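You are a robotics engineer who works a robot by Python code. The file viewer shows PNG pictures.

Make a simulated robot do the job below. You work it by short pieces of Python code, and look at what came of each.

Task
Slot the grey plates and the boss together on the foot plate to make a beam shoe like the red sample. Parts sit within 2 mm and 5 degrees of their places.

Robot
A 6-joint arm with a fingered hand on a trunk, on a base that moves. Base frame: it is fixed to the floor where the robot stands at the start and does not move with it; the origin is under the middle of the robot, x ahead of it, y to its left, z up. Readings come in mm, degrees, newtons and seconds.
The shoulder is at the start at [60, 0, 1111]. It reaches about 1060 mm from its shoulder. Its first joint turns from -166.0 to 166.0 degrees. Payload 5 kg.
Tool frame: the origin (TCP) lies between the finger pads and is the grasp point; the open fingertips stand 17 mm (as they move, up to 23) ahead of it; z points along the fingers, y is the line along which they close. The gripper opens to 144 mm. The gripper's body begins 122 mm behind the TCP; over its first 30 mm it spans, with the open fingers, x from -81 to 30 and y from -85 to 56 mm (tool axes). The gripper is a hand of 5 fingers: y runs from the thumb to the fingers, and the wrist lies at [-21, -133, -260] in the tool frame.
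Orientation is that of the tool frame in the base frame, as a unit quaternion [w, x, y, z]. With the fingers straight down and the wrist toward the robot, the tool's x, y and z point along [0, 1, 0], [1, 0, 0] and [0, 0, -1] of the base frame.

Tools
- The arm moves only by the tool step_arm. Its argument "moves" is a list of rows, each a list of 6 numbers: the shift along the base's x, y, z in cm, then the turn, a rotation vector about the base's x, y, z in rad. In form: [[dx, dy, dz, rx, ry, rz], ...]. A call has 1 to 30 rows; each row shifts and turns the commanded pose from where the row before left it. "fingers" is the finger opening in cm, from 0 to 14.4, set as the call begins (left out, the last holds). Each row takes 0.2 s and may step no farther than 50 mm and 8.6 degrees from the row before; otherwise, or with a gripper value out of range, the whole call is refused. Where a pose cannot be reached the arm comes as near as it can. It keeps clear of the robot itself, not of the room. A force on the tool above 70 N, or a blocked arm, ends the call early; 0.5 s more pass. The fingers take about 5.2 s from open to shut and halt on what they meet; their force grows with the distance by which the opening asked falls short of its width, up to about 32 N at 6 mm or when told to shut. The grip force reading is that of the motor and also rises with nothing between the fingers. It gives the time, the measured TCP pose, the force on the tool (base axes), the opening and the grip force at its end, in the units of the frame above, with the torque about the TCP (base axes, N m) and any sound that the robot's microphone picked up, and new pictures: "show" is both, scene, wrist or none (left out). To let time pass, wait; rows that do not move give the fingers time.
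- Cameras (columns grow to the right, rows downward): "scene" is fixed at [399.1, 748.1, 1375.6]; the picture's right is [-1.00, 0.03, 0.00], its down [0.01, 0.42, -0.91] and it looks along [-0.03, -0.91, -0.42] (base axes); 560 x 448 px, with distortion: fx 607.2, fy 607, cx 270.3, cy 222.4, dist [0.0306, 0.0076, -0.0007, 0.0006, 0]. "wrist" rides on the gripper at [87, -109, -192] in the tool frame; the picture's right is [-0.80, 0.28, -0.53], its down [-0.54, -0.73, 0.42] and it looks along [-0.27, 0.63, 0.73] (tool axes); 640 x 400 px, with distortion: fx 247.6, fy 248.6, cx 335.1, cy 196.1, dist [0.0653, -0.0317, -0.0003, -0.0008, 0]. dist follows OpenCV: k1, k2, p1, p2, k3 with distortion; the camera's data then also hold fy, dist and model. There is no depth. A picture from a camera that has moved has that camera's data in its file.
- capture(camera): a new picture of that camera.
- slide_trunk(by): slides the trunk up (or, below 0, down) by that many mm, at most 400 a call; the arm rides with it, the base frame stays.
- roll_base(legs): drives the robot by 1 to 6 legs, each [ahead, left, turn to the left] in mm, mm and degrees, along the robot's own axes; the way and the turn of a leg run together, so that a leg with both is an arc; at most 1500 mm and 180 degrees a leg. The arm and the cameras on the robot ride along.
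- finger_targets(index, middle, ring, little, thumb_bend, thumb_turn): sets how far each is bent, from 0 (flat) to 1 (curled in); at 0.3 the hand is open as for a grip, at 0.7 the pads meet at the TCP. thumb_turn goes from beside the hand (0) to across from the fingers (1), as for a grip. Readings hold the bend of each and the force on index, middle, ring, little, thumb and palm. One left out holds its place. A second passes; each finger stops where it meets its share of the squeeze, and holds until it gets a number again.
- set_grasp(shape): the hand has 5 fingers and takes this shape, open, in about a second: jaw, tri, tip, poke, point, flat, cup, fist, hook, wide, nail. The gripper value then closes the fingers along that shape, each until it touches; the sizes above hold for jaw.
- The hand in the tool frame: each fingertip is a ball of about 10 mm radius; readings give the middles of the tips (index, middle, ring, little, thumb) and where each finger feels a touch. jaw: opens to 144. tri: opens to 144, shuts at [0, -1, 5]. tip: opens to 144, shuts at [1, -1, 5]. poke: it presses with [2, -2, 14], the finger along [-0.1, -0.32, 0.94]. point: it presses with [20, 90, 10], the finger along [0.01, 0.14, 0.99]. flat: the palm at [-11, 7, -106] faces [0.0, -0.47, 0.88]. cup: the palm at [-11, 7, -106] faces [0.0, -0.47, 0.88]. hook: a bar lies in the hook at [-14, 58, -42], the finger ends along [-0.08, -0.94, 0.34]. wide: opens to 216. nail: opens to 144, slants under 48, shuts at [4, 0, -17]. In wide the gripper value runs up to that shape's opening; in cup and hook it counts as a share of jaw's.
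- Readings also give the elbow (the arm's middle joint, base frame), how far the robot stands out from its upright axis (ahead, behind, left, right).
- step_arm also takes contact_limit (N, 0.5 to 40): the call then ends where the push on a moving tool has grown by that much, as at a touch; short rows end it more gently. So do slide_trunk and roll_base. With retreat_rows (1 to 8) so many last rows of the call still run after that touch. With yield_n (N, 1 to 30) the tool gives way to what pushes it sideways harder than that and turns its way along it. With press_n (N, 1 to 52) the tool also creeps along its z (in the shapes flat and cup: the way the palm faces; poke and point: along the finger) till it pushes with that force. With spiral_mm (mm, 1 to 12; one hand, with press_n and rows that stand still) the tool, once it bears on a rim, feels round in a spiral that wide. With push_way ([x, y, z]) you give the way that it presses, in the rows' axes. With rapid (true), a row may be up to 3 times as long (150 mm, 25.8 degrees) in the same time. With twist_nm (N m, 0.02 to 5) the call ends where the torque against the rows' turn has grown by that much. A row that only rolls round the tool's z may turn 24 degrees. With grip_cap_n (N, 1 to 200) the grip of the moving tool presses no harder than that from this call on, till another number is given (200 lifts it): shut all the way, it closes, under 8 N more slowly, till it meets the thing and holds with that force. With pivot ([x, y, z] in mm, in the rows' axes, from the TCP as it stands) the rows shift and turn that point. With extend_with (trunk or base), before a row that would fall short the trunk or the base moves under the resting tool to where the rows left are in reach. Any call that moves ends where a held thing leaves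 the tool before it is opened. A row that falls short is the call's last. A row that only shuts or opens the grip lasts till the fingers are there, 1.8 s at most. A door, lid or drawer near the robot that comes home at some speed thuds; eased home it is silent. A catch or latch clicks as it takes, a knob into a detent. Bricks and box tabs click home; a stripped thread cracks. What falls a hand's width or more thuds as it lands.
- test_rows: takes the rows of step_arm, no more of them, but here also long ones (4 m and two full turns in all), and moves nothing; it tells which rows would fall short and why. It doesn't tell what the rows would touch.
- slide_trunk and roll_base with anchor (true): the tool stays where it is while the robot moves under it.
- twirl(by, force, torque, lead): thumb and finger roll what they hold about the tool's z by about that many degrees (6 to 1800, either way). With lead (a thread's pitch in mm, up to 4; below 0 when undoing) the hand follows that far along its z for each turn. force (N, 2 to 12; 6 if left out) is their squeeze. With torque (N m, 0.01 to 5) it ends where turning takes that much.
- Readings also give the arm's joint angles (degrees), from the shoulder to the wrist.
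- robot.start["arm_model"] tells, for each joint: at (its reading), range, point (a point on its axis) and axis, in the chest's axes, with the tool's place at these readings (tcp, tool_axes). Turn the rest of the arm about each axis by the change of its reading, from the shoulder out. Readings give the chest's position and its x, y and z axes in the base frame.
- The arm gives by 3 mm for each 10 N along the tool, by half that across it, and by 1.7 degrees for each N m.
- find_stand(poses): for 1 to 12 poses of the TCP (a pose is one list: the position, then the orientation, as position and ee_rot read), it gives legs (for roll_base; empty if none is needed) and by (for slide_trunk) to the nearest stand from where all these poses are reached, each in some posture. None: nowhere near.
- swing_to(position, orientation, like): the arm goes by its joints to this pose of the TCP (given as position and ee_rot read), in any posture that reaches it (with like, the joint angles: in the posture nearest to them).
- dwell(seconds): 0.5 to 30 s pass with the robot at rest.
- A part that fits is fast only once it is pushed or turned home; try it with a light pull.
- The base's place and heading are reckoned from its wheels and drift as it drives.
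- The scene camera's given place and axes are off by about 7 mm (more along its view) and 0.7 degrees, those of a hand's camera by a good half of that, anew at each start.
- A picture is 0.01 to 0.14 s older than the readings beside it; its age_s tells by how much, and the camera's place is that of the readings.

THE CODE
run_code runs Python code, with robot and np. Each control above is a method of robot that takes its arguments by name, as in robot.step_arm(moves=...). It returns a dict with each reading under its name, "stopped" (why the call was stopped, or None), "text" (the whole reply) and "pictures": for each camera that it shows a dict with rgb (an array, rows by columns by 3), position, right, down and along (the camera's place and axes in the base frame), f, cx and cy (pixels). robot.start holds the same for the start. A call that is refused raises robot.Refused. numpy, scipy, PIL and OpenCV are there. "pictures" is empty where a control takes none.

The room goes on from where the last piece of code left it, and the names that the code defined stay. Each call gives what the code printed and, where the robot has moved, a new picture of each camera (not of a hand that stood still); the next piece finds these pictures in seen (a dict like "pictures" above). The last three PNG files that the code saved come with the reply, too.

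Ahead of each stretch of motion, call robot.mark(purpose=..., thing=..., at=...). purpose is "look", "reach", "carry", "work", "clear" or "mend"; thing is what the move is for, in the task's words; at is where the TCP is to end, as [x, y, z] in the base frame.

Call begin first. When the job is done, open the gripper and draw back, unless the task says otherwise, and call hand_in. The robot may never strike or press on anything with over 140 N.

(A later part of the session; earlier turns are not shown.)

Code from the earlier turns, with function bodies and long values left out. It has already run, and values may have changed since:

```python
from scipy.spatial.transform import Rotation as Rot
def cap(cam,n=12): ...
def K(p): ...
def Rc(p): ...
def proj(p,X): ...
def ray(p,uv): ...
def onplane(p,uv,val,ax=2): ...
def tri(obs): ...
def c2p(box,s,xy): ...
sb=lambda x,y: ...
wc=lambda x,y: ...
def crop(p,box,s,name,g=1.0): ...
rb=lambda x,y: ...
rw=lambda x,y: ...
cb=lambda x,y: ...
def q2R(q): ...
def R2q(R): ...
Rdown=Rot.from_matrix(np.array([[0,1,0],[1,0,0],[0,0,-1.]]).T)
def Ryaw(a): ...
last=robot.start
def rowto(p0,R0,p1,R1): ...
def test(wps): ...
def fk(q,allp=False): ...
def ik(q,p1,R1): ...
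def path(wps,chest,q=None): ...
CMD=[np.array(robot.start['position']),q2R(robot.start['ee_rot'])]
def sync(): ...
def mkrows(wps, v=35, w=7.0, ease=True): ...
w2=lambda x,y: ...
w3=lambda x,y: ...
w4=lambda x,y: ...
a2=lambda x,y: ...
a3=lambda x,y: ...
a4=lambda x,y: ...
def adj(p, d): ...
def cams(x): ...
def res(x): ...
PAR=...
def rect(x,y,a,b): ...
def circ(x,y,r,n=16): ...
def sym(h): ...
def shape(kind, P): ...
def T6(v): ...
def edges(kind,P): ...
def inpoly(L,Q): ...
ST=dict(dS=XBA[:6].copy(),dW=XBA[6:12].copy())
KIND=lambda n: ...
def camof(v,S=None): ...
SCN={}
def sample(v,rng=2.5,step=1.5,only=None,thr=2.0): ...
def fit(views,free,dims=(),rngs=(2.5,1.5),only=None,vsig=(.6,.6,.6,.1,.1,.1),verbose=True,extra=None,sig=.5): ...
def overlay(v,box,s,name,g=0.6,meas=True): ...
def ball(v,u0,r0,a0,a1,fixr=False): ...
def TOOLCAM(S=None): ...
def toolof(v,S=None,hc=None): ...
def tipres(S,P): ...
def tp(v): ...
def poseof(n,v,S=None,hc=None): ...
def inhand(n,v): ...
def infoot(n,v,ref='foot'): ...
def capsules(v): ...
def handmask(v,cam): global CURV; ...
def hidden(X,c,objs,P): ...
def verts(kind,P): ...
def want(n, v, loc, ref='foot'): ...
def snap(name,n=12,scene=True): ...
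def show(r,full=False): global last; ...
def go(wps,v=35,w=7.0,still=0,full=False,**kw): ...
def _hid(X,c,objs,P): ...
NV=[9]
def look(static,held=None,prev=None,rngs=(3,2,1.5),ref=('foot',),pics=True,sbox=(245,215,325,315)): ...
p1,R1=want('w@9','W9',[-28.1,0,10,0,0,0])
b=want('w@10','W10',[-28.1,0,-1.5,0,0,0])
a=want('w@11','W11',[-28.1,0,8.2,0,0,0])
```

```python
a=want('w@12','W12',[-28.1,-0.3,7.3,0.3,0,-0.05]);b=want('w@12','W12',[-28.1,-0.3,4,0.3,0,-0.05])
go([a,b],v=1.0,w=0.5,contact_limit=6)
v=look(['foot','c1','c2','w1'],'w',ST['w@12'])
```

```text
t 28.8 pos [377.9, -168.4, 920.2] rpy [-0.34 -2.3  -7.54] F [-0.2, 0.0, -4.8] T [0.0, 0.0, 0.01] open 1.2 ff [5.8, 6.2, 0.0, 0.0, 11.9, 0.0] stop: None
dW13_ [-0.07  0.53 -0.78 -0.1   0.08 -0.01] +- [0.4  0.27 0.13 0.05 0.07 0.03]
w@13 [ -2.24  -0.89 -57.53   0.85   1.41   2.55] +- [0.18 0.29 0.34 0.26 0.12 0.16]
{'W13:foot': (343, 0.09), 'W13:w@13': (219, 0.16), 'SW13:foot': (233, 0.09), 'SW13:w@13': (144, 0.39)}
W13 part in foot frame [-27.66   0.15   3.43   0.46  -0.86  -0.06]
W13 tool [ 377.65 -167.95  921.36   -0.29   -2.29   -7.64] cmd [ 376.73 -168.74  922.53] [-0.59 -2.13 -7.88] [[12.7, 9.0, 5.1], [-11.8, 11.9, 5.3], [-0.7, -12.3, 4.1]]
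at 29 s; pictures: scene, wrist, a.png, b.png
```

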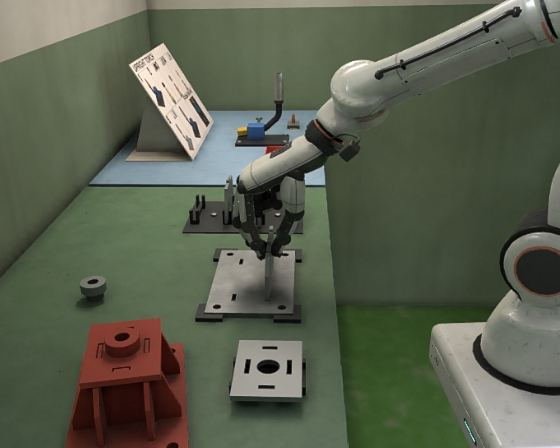

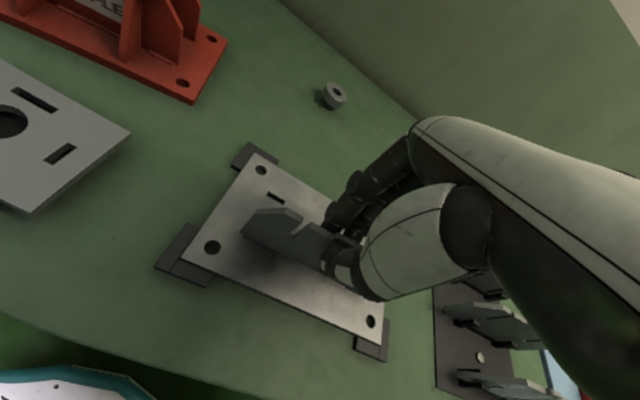

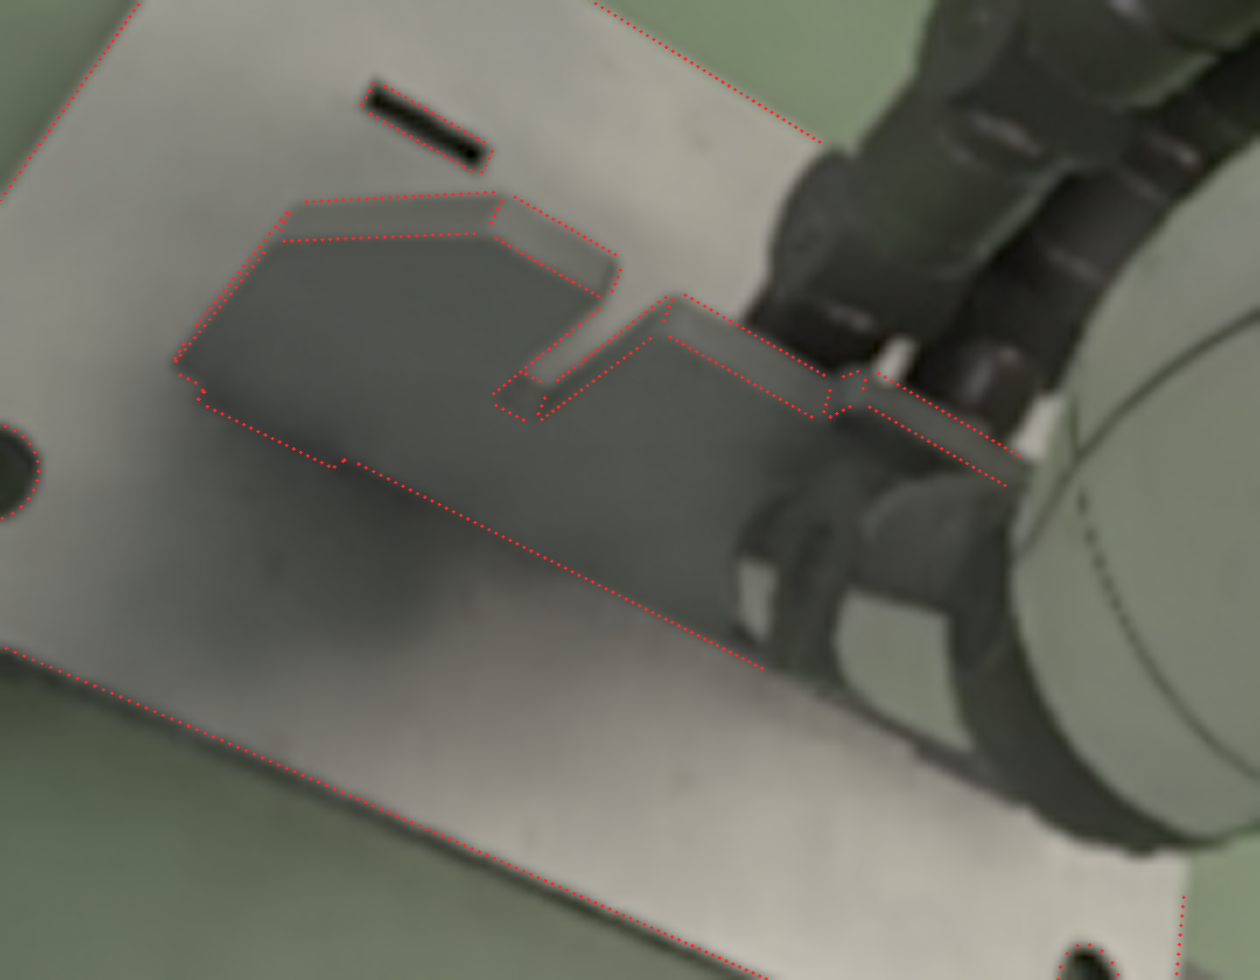

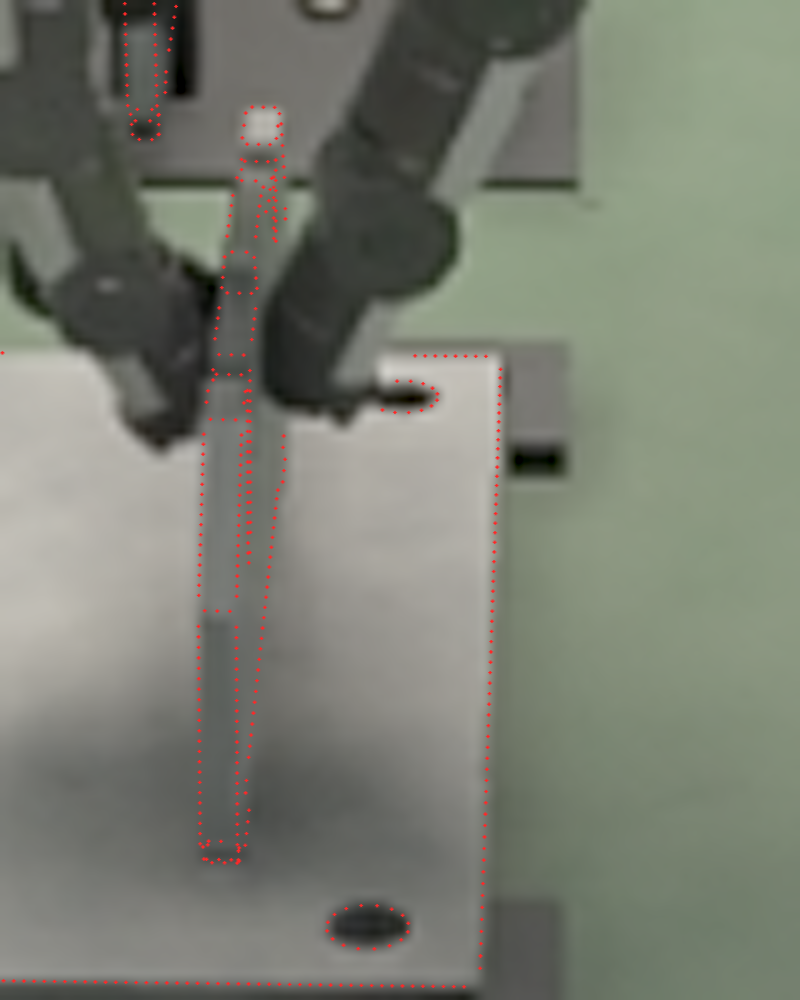

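```python
robot.mark(purpose='work',thing='first long grey plate',at=[378,-168,917])
b=want('w@13','W13',[-27.9,0,-3.2,0.1,-0.2,0])
go([b],v=1.6,w=0.5,contact_limit=14)
v=look(['foot','c1','c2','w1'],'w',ST['w@13'])
```

```text
t 30.2 pos [378.2, -169.5, 917.0] rpy [-0.94 -1.77 -7.69] F [0.2, 0.7, -0.3] T [0.01, -0.05, 0.01] open 1.3 ff [6.6, 6.9, 0.0, 0.0, 13.3, 0.0] stop: None
dW14_ [-0.54 -1.25 -0.38  0.03  0.   -0.01] +- [0.39 0.27 0.13 0.05 0.07 0.03]
w@14 [ -2.14  -0.78 -56.9    0.87   1.27   2.49] +- [0.16 0.28 0.33 0.25 0.11 0.15]
{'W14:foot': (348, 0.09), 'W14:w@14': (214, 0.15), 'SW14:foot': (227, 0.09), 'SW14:w@14': (136, 0.35)}
W14 part in foot frame [-27.69  -0.3   -0.05  -0.    -0.49  -0.07]
W14 tool [ 378.03 -168.06  917.23   -0.8    -1.81   -7.57] cmd [ 377.17 -168.56  915.89] [-0.99 -1.49 -7.8 ] [[11.4, 9.6, 4.9], [-11.8, 11.9, 5.3], [0.4, -12.0, 3.7]]
at 30 s; pictures: scene, wrist, a.png, b.png
```

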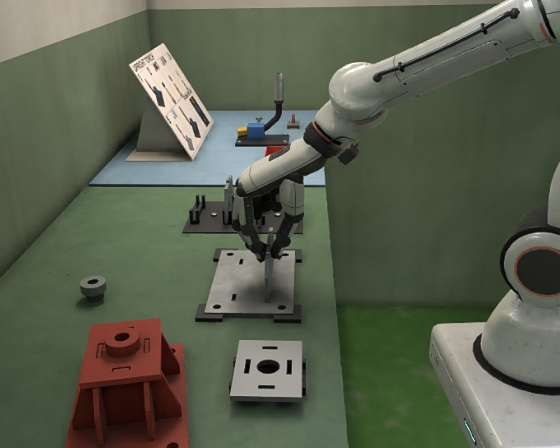

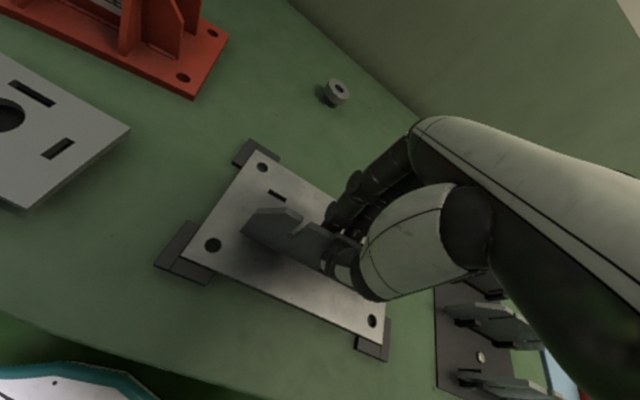

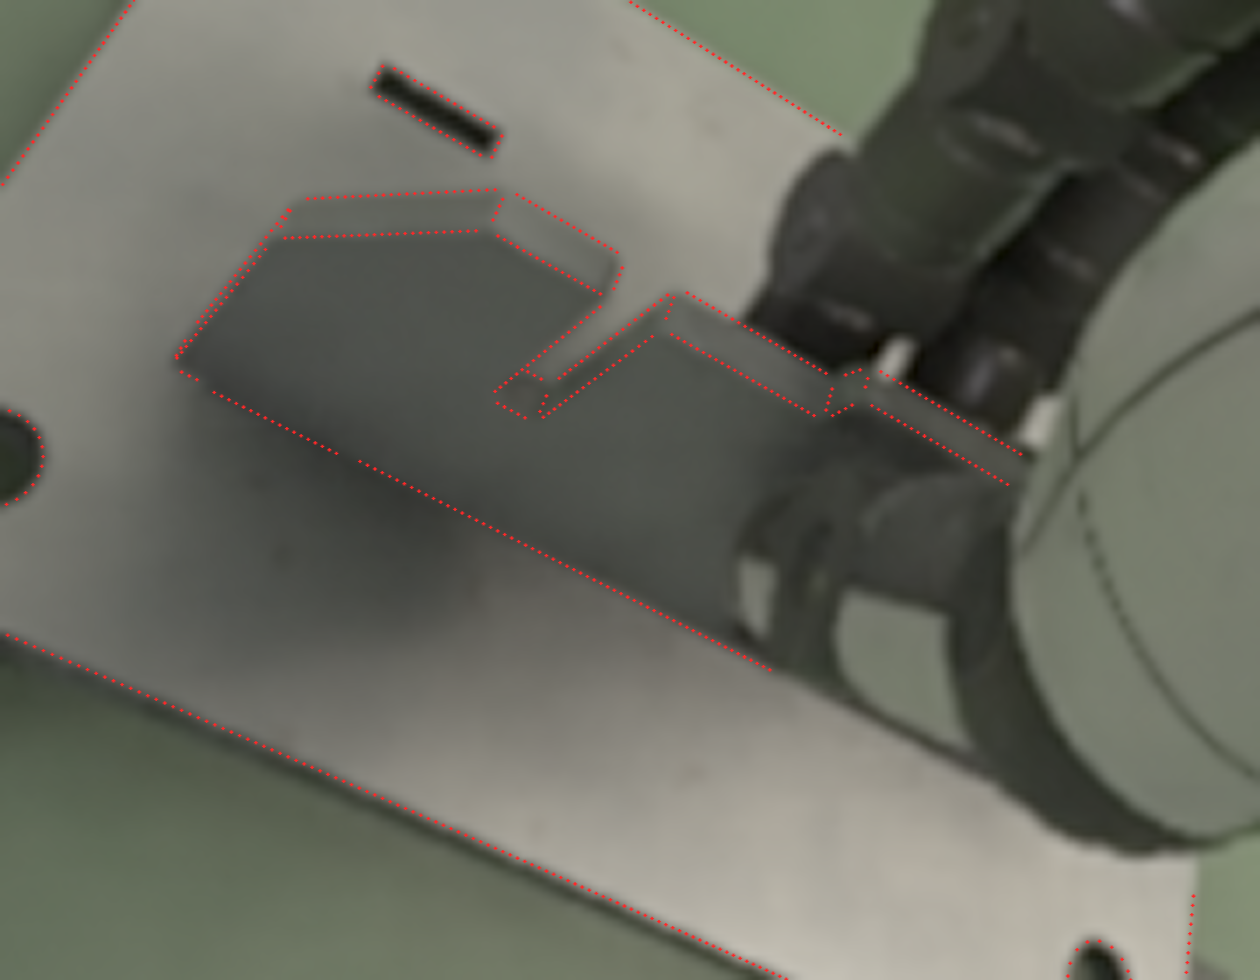

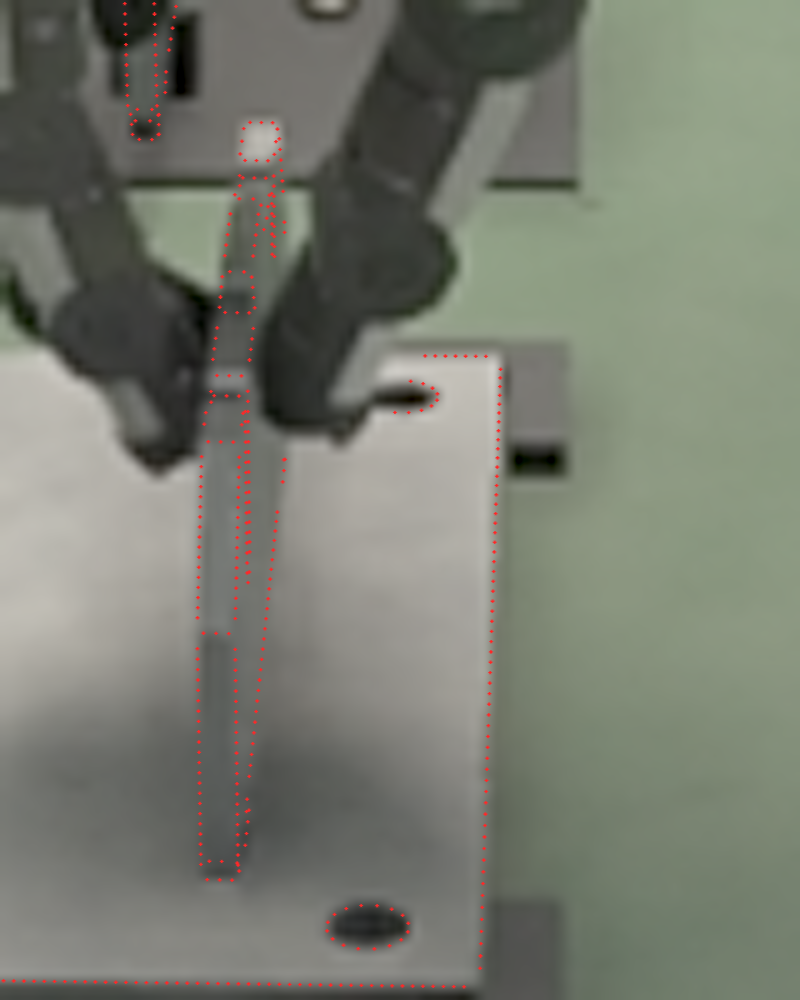

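```python
def go(wps,v=35,w=7.0,still=0,pre=0,full=False,**kw):
    rows,p,R=mkrows(wps,v,w);rows=[[0.]*6]*pre+rows+[[0.]*6]*still
    tx=robot.test_rows(moves=rows)['text']
    if not tx.startswith('every row'): raise RuntimeError(tx)
    r=robot.step_arm(moves=rows,**kw);show(r,full)
    if r['stopped'] or 'out of reach' in r['text']: sync()
    else: CMD[0]=p;CMD[1]=R
    return r
def grip(f,**kw):
    r=robot.step_arm(moves=[[0.]*6],fingers=f,**kw);show(r);return r
robot.mark(purpose='clear',thing='first long grey plate',at=[377,-169,972])
grip(2.2)
assert last['opening']>15
go([(CMD[0]+[0,0,56],Ryaw(-5.1))],v=16)
Rf,tf=T6(ST['foot'])
def fromfoot(loc):
    Rf,tf=T6(ST['foot']);Rl,tl=T6(np.array(loc,float));return np.r_[Rf@tl+tf,Rot.from_matrix(Rf@Rl).as_euler('xyz',degrees=True)]
ST['wA']=fromfoot([-28.1,0,0,0,0,0])
v=look(['foot','c1','c2','w1','wA'],pics=False)
fit([v,'S'+v],['d'+v+'_','wA'],only=['foot','wA']);print(infoot('wA',v))
overlay(v,(180,190,400,380),5,'a.png',meas=False);overlay('S'+v,(245,205,325,315),9,'b.png',meas=False)
robot.mark(purpose='reach',thing='second long grey plate in the rack',at=[384.5,-461.3,920])
go([([384.0,-455,975],Ryaw(-5.1)),([384.0,-461.8,962],Ryaw(-5.1))],v=38)
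v=look(['foot','c1','c2','w1','wA'],pics=False,ref=('foot','c1','c2','w1'))
```

```text
t 32.3 pos [378.5, -169.2, 916.8] rpy [-0.94 -1.77 -7.69] F [-0.5, -0.3, -0.5] T [0.01, 0.01, 0.03] open 22.4 ff [0.0, 0.1, 0.0, 0.0, 0.1, 0.0] stop: None
    mean force: [-0.32, -0.07, -0.31]
t 33.8 pos [377.1, -168.8, 969.7] rpy [-0.15 -0.17 -4.94] F [-0.9, 0.8, 0.1] T [0.0, -0.01, -0.01] open 22.4 ff [0.0, 0.0, 0.0, 0.0, 0.1, 0.0] stop: None
W15 tool [ 378.21 -168.21  969.08   -0.18   -0.16   -4.96] cmd [ 377.17 -168.56  971.89] [ 0.   0.  -5.1] [[12.5, 20.3, 5.9], [-12.1, 21.0, 5.0], [0.2, -21.7, 4.1]]
dW15_ [-0.46  0.2   0.14 -0.06 -0.05 -0.02] +- [0.41 0.33 0.17 0.05 0.07 0.04]
wA [ 377.28 -169.35  860.49   -0.13   -0.44   -5.23] +- [0.12 0.24 0.32 0.23 0.13 0.09]
{'W15:foot': (330, 0.09), 'W15:wA': (178, 0.16), 'SW15:foot': (257, 0.1), 'SW15:wA': (163, 0.3)}
[-27.92  -0.09   0.13  -0.13  -0.43  -0.2 ]
t 36.8 pos [385.3, -461.1, 960.7] rpy [ 0.01 -0.16 -5.03] F [-0.6, 0.4, 0.5] T [0.02, -0.01, -0.02] open 22.4 ff [0.0, 0.0, 0.0, 0.0, 0.1, 0.0] stop: None
W16 tool [ 386.09 -460.62  962.01   -0.13   -0.17   -5.01] cmd [ 384.  -461.8  962. ] [ 0.   0.  -5.1] [[12.5, 20.3, 5.9], [-12.1, 21.0, 5.0], [0.2, -21.7, 4.1]]
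at 37 s; pictures: scene, wrist, a.png, b.png
```

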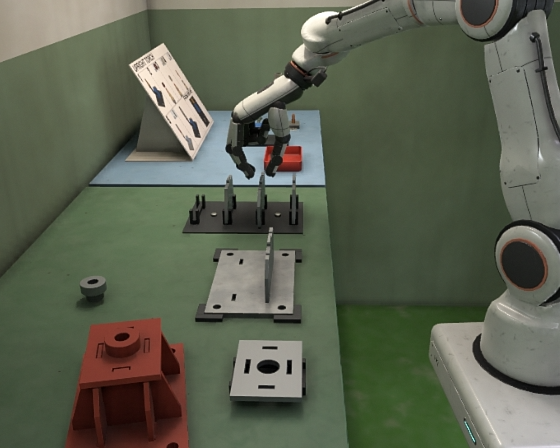

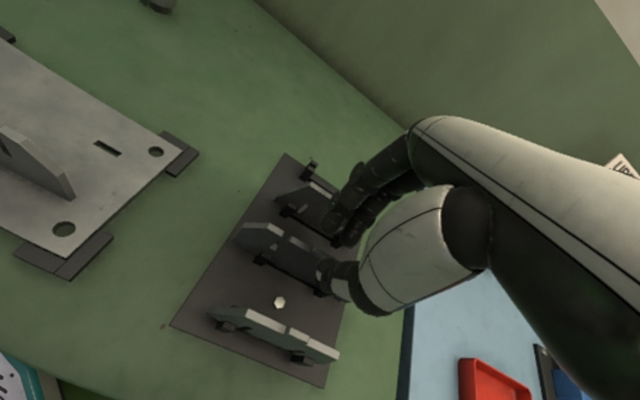

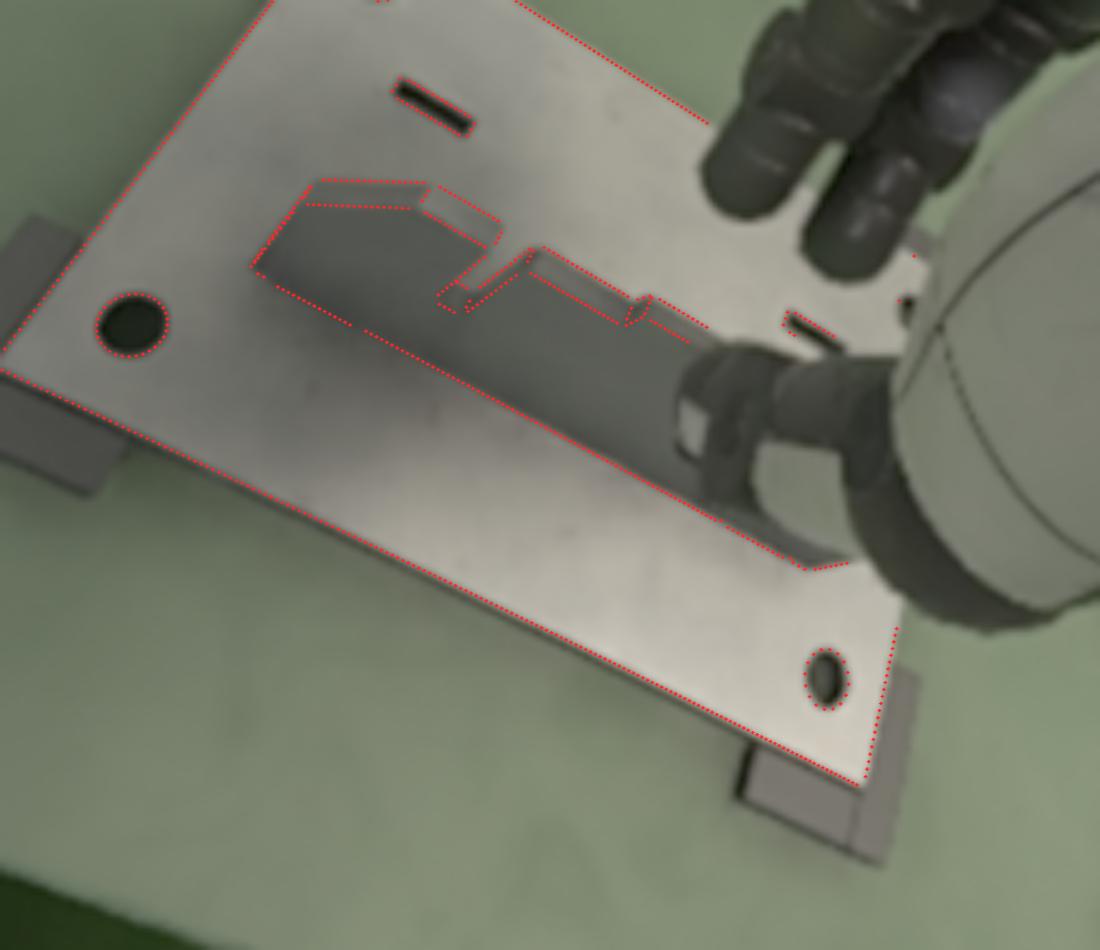

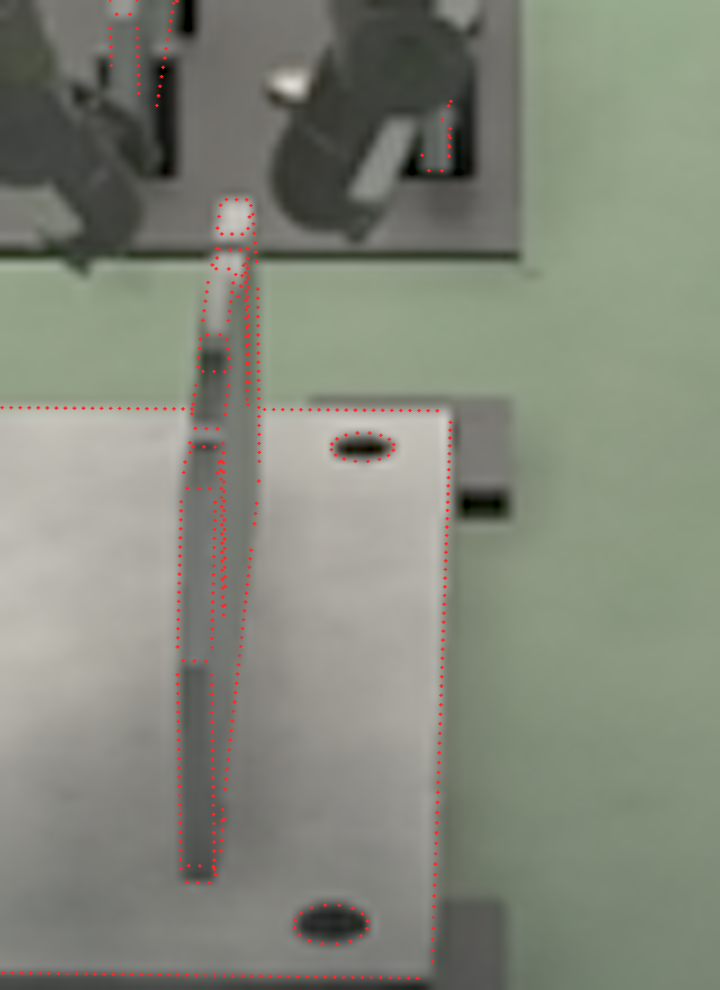

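```python
d=np.r_[ST['w1'][:2],920.5]-tp(v)[:3]
go([(CMD[0]+d*[1,1,.35],CMD[1]),(CMD[0]+d,CMD[1])],v=12)
v=look(['foot','c1','c2','w1','wA'],pics=False,ref=('foot','c1','c2','w1'))
e=tp(v)[:2]-ST['w1'][:2];print(e)
assert abs(e[0])<1.5
grip(0,grip_cap_n=18)
print(last['text'])
```

```text
t 38.3 pos [383.4, -462.9, 919.2] rpy [ 0.01 -0.16 -4.94] F [0.5, -0.3, -0.3] T [-0.01, 0.0, -0.01] open 22.4 ff [0.0, 0.1, 0.0, 0.1, 0.0, 0.0] stop: None
W17 tool [ 383.24 -462.27  919.49   -0.08   -0.18   -5.01] cmd [ 382.46 -462.53  920.49] [ 0.   0.  -5.1] [[12.5, 20.3, 5.9], [-12.1, 21.0, 5.0], [0.2, -21.7, 4.1]]
[-1.31 -0.92]
t 40.0 pos [384.1, -462.5, 918.7] rpy [ 0.01 -0.16 -5.03] F [1.2, 0.8, 0.1] T [0.06, -0.01, -0.01] open 2.9 ff [8.1, 8.0, 0.0, 0.0, 14.9, 0.0] stop: None
    mean force: [0.87, -0.1, 0.22]
time_s: 40.0
position: [384.1, -462.5, 918.7]
ee_rot: [0.001, 0.737, 0.675, 0.001]
wrist_force: [1.2, 0.8, 0.1]
mean force: [0.87, -0.1, 0.22]
ft_torque: [0.06, -0.01, -0.01]
opening: 2.9
grip_force: 18.0
shape: tri
bend: [0.7, 0.7, 0.99, 1.0, 0.69, 1.0]
finger forces: [8.1, 8.0, 0.0, 0.0, 14.9, 0.0]
fingertips: [[12.9, 9.8, 5.9], [-13.3, 10.5, 5.0], [-34.6, -10.0, -87.4], [-50.9, -10.0, -95.1], [0.6, -11.8, 2.6]]
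touch: [[13.3, 2.2, 5.7], [-12.7, 2.4, 4.7], -, -, [0.1, -3.7, 2.9]]
joint angles: [60.9, 18.1, 0.0, 95.2, -124.0, -59.7, 118.6]
elbow: [55.5, -126.9, 1304.7]
joints allow a turn about the tool's z of: [40.0, -90.0]
trunk travel left (down, up): [-391.0, 199.0]
robot x, y, heading: [-73.8, 1.3, 0.1]
stands out: [526.0, 319.0, 319.0, 554.0]
chest position: [-74.9, -0.8, 981.2]
chest axes: [[1.0, 0.0014, -0.0006], [-0.0014, 1.0, 0.0009], [0.0006, -0.0009, 1.0]]
at 40 s; pictures: scene, wrist
```

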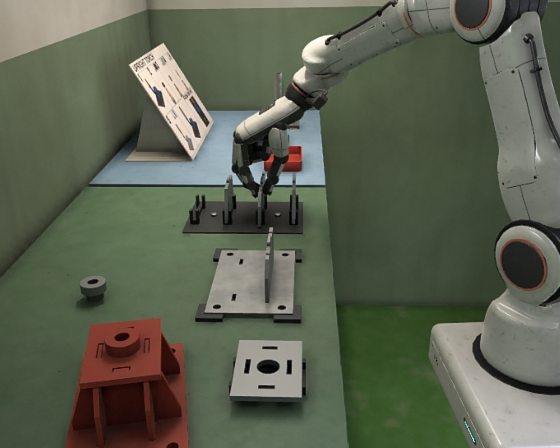

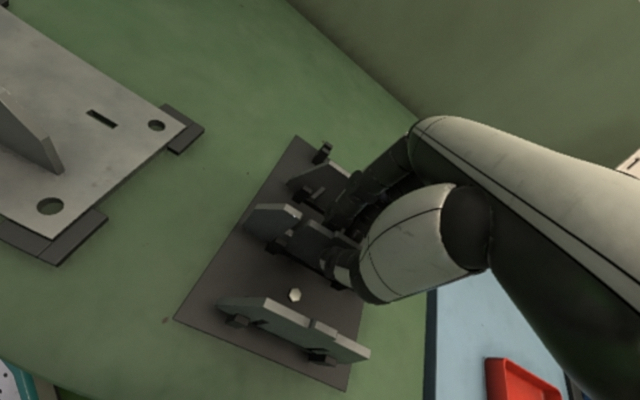

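```python
g=fromfoot([28.1,0,56,0,0,0])[:3]
robot.mark(purpose='carry',thing='second long grey plate',at=[float(a) for a in g.round(1)])
ih=inhand('w1','W17');p0=CMD[0].copy()
go([(p0+[0.5,0,42],CMD[1])],v=11)
assert last['wrist_force'][2]<-3
go([(p0+[2,16,52],CMD[1]),(g+[-12,-125,55],CMD[1]),(g+[-1.5,-15,46],CMD[1]),(g+[0,0,30],CMD[1]),(g+[0,0,21],CMD[1])],v=30)
STAT=['foot','c1','c2','wA']
v=look(STAT,'w',ih+[-1,0,0,0,0,1],rngs=(4,3,2,1.5),sbox=(205,205,285,315))
```

```text
t 41.3 pos [384.5, -462.0, 960.6] rpy [ 0.01 -0.16 -5.03] F [-0.4, -0.7, -4.8] T [0.01, 0.0, 0.0] open 2.4 ff [7.7, 6.9, 0.0, 0.0, 14.4, 0.0] stop: None
t 44.9 pos [432.7, -175.3, 936.9] rpy [ 0.01 -0.16 -4.94] F [-0.6, 0.1, -4.8] T [0.01, 0.03, 0.01] open 2.4 ff [7.5, 7.1, 0.1, 0.0, 14.4, 0.1] stop: None
dW18_ [-0.53 -0.8  -0.48 -0.09 -0.01  0.07] +- [0.38 0.3  0.17 0.06 0.07 0.04]
w@18 [ -2.45   0.15 -56.37   0.39   2.     0.36] +- [0.19 0.24 0.41 0.26 0.15 0.15]
{'W18:foot': (317, 0.1), 'W18:w@18': (240, 0.18), 'SW18:foot': (231, 0.11), 'SW18:w@18': (154, 0.24)}
W18 part in foot frame [26.73  0.64 20.06  0.45  1.89  0.39]
W18 tool [ 434.08 -173.83  936.79    0.06   -0.12   -5.  ] cmd [ 433.08 -174.17  937.36] [ 0.   0.  -5.1] [[12.6, 9.3, 5.7], [-13.3, 10.5, 5.0], [-0.2, -12.1, 3.0]]
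at 45 s; pictures: scene, wrist, a.png, b.png
```

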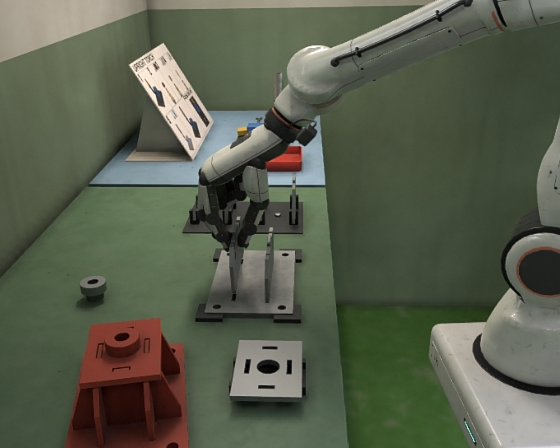

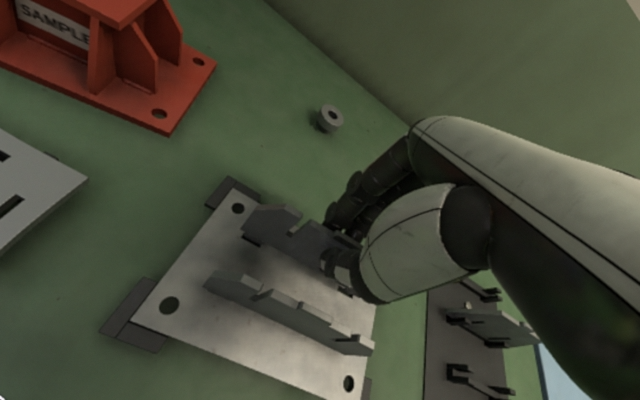

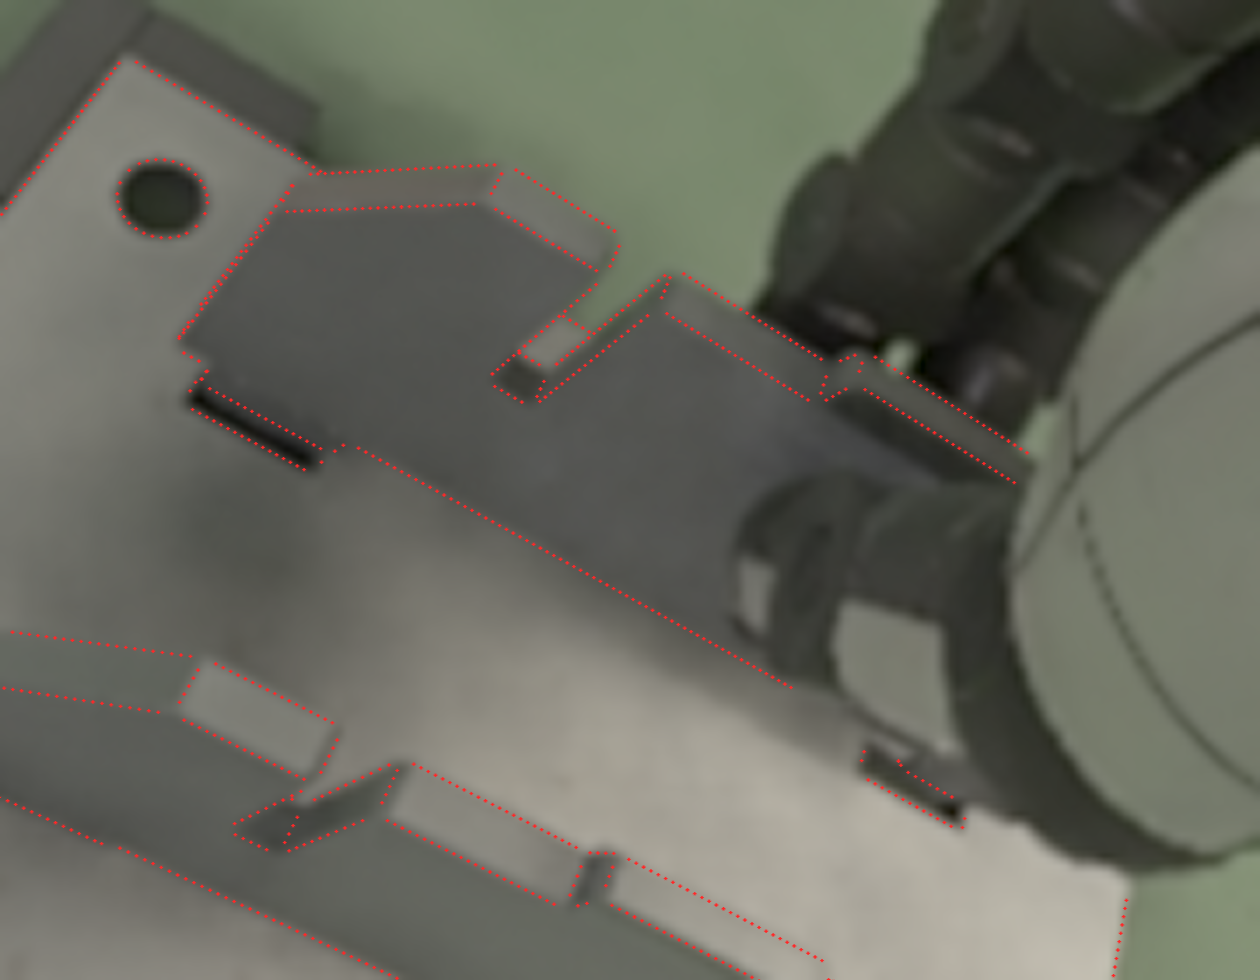

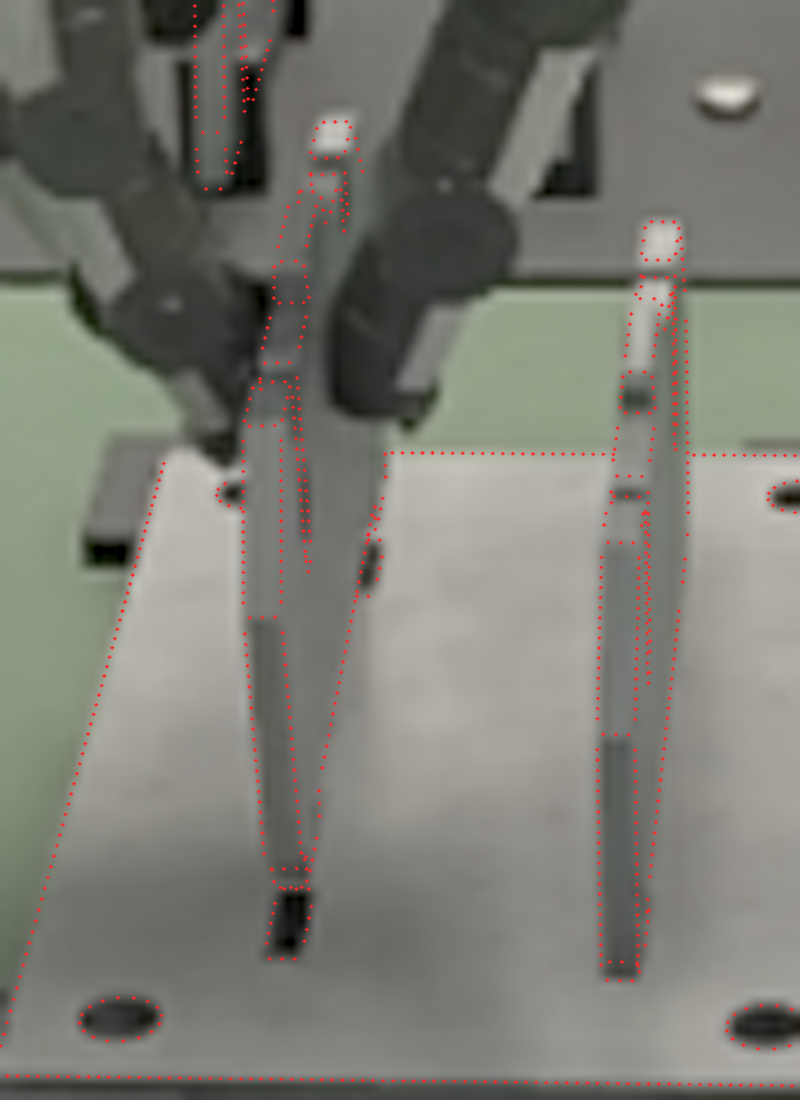

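```python
n='w@'+v[1:]
a=want(n,v,[28.25,0,15,0,-.2,-.05]);b=want(n,v,[28.25,0,8.7,0,-.2,-.05])
go([a,b],v=3,w=1.2)
v=look(STAT,'w',ST[n],sbox=(205,205,285,315))
```

```text
t 46.2 pos [432.0, -174.4, 923.4] rpy [-0.15 -2.04 -5.35] F [0.1, 0.4, -4.7] T [-0.02, -0.01, 0.01] open 2.4 ff [7.6, 7.1, 0.1, 0.0, 14.5, 0.0] stop: None
dW19_ [-0.87 -0.15 -0.73 -0.13 -0.02  0.1 ] +- [0.36 0.27 0.16 0.06 0.07 0.04]
w@19 [ -2.7    0.18 -55.49   0.22   1.85   0.41] +- [0.15 0.18 0.31 0.19 0.11 0.12]
{'W19:foot': (310, 0.11), 'W19:w@19': (236, 0.16), 'SW19:foot': (212, 0.11), 'SW19:w@19': (148, 0.27)}
W19 part in foot frame [27.88  0.84  8.48  0.16 -0.17  0.05]
W19 tool [ 433.66 -173.52  924.39   -0.05   -2.03   -5.39] cmd [ 432.53 -174.34  926.06] [-0.43 -2.09 -5.52] [[12.6, 9.3, 5.7], [-13.3, 10.5, 5.0], [-0.2, -12.1, 3.0]]
at 46 s; pictures: scene, wrist, a.png, b.png
```

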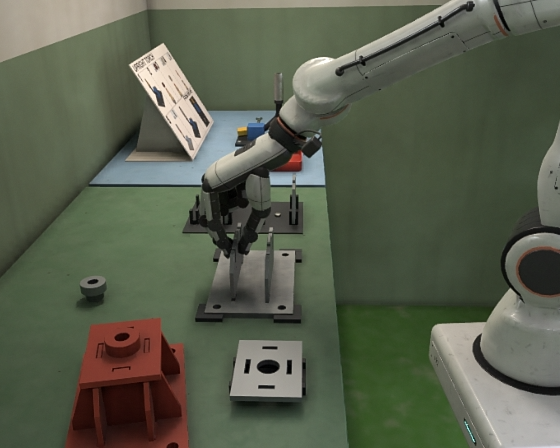

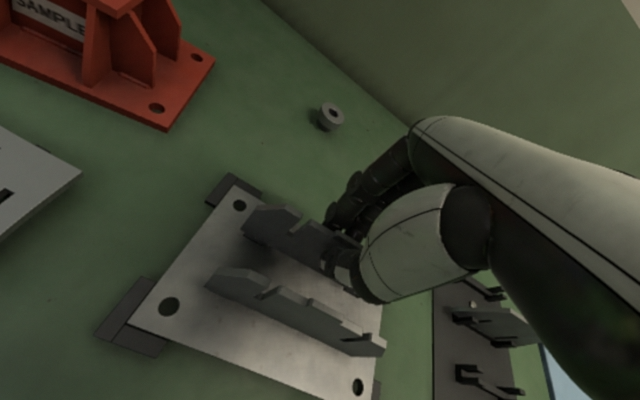

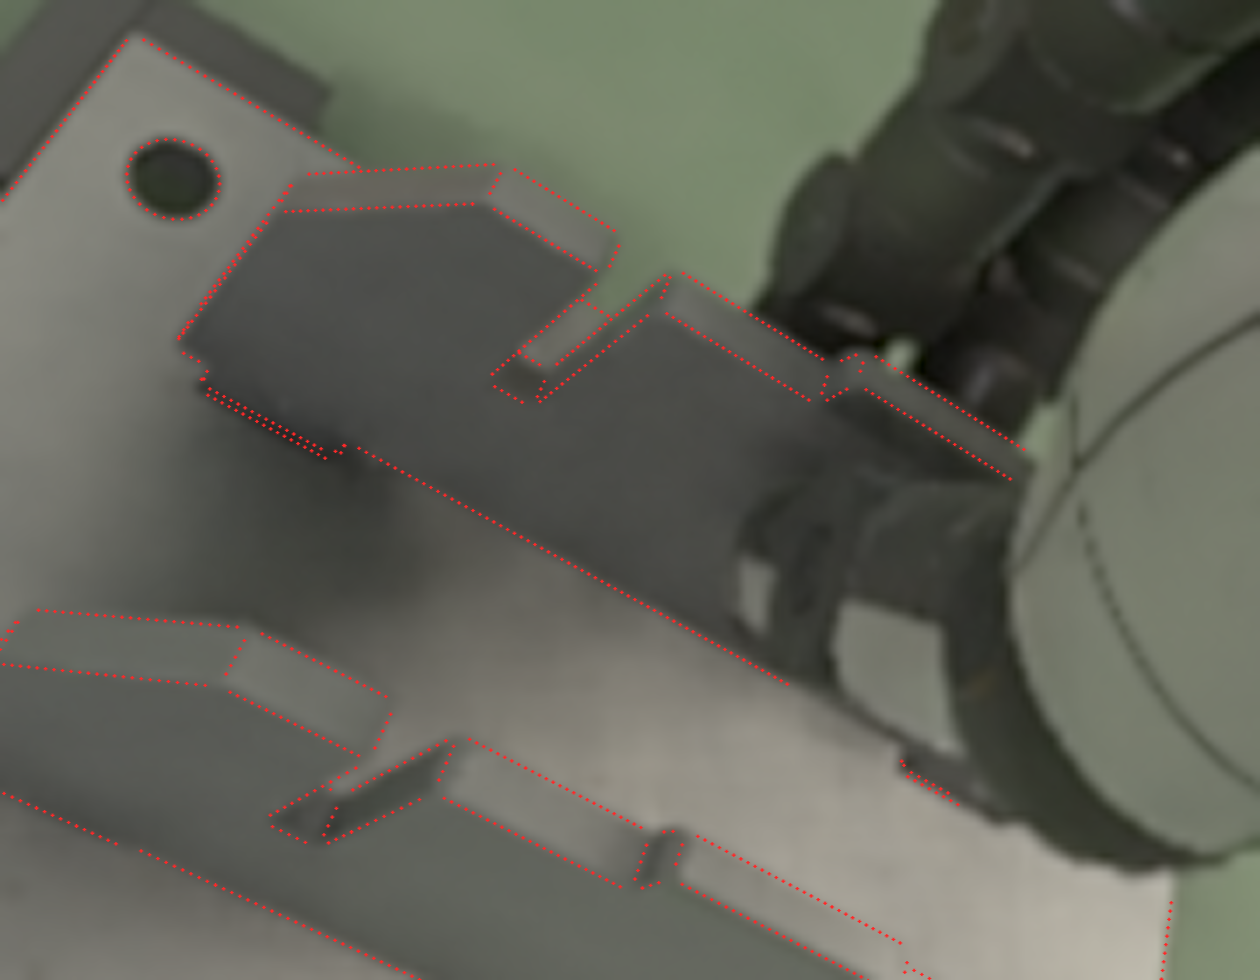

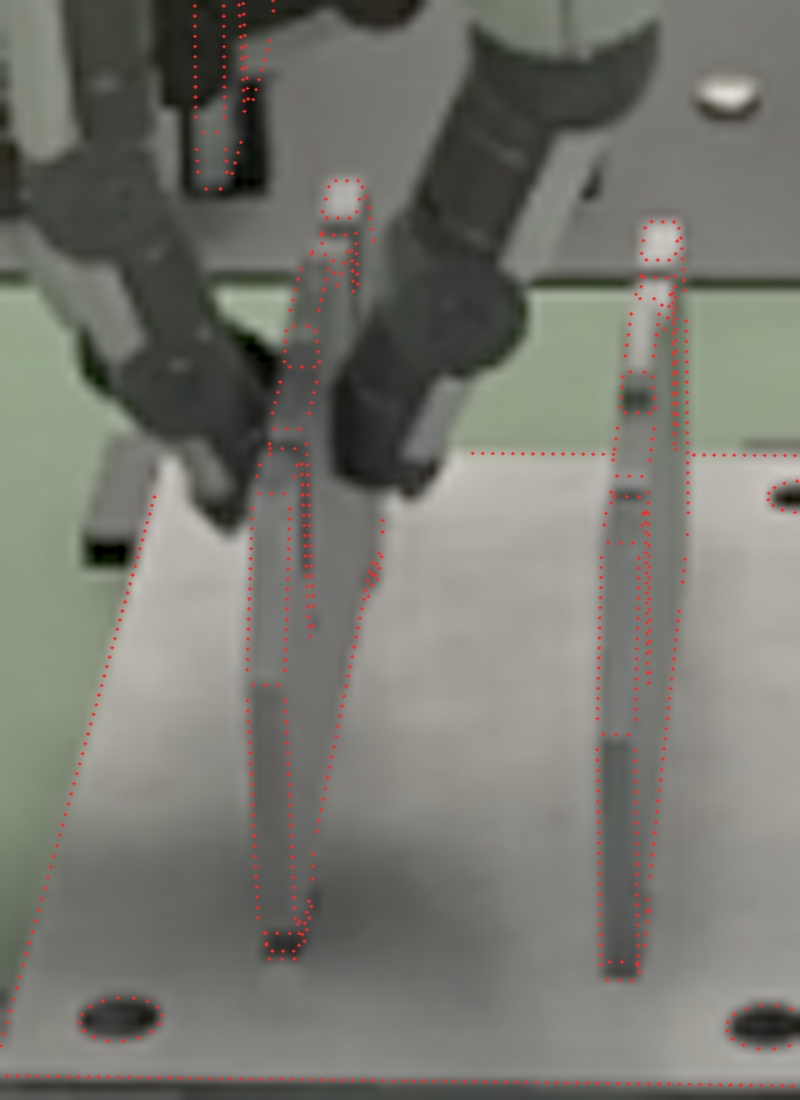

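```python
n='w@'+v[1:]
a=want(n,v,[28.2,0,8.1,0.16,-.17,0]);b=want(n,v,[28.2,0,-2.6,0.16,-.17,0])
rows,p,R=mkrows([a],5,5);CMD[:]=[p,R];rows2,p,R=mkrows([b],1.3,1)
r=robot.step_arm(moves=rows+rows2,contact_limit=7);show(r)
if r['stopped']: sync()
else: CMD[:]=[p,R]
v=look(STAT,'w',ST[n],sbox=(205,205,285,315))
```

```text
t 48.6 pos [433.1, -174.3, 916.0] rpy [-0.14 -2.2  -5.35] F [0.5, 1.0, -0.3] T [-0.01, 0.02, -0.01] open 2.4 ff [7.7, 7.3, 0.0, 0.0, 15.3, 0.0] stop: None
dW20_ [-0.01 -1.16 -0.62 -0.05  0.04  0.1 ] +- [0.35 0.26 0.14 0.06 0.07 0.04]
w@20 [ -3.01   0.13 -55.12   0.13   2.21   0.47] +- [0.16 0.2  0.3  0.21 0.11 0.13]
{'W20:foot': (303, 0.1), 'W20:w@20': (216, 0.13), 'SW20:foot': (205, 0.11), 'SW20:w@20': (121, 0.27)}
W20 part in foot frame [28.18 -0.07 -0.2   0.02  0.12  0.08]
W20 tool [ 434.14 -174.38  915.36   -0.1    -2.1    -5.41] cmd [ 432.78 -175.21  914.97] [-0.43 -2.08 -5.57] [[12.6, 9.3, 5.7], [-13.3, 10.5, 5.0], [-0.2, -12.1, 3.0]]
at 49 s; pictures: scene, wrist, a.png, b.png
```

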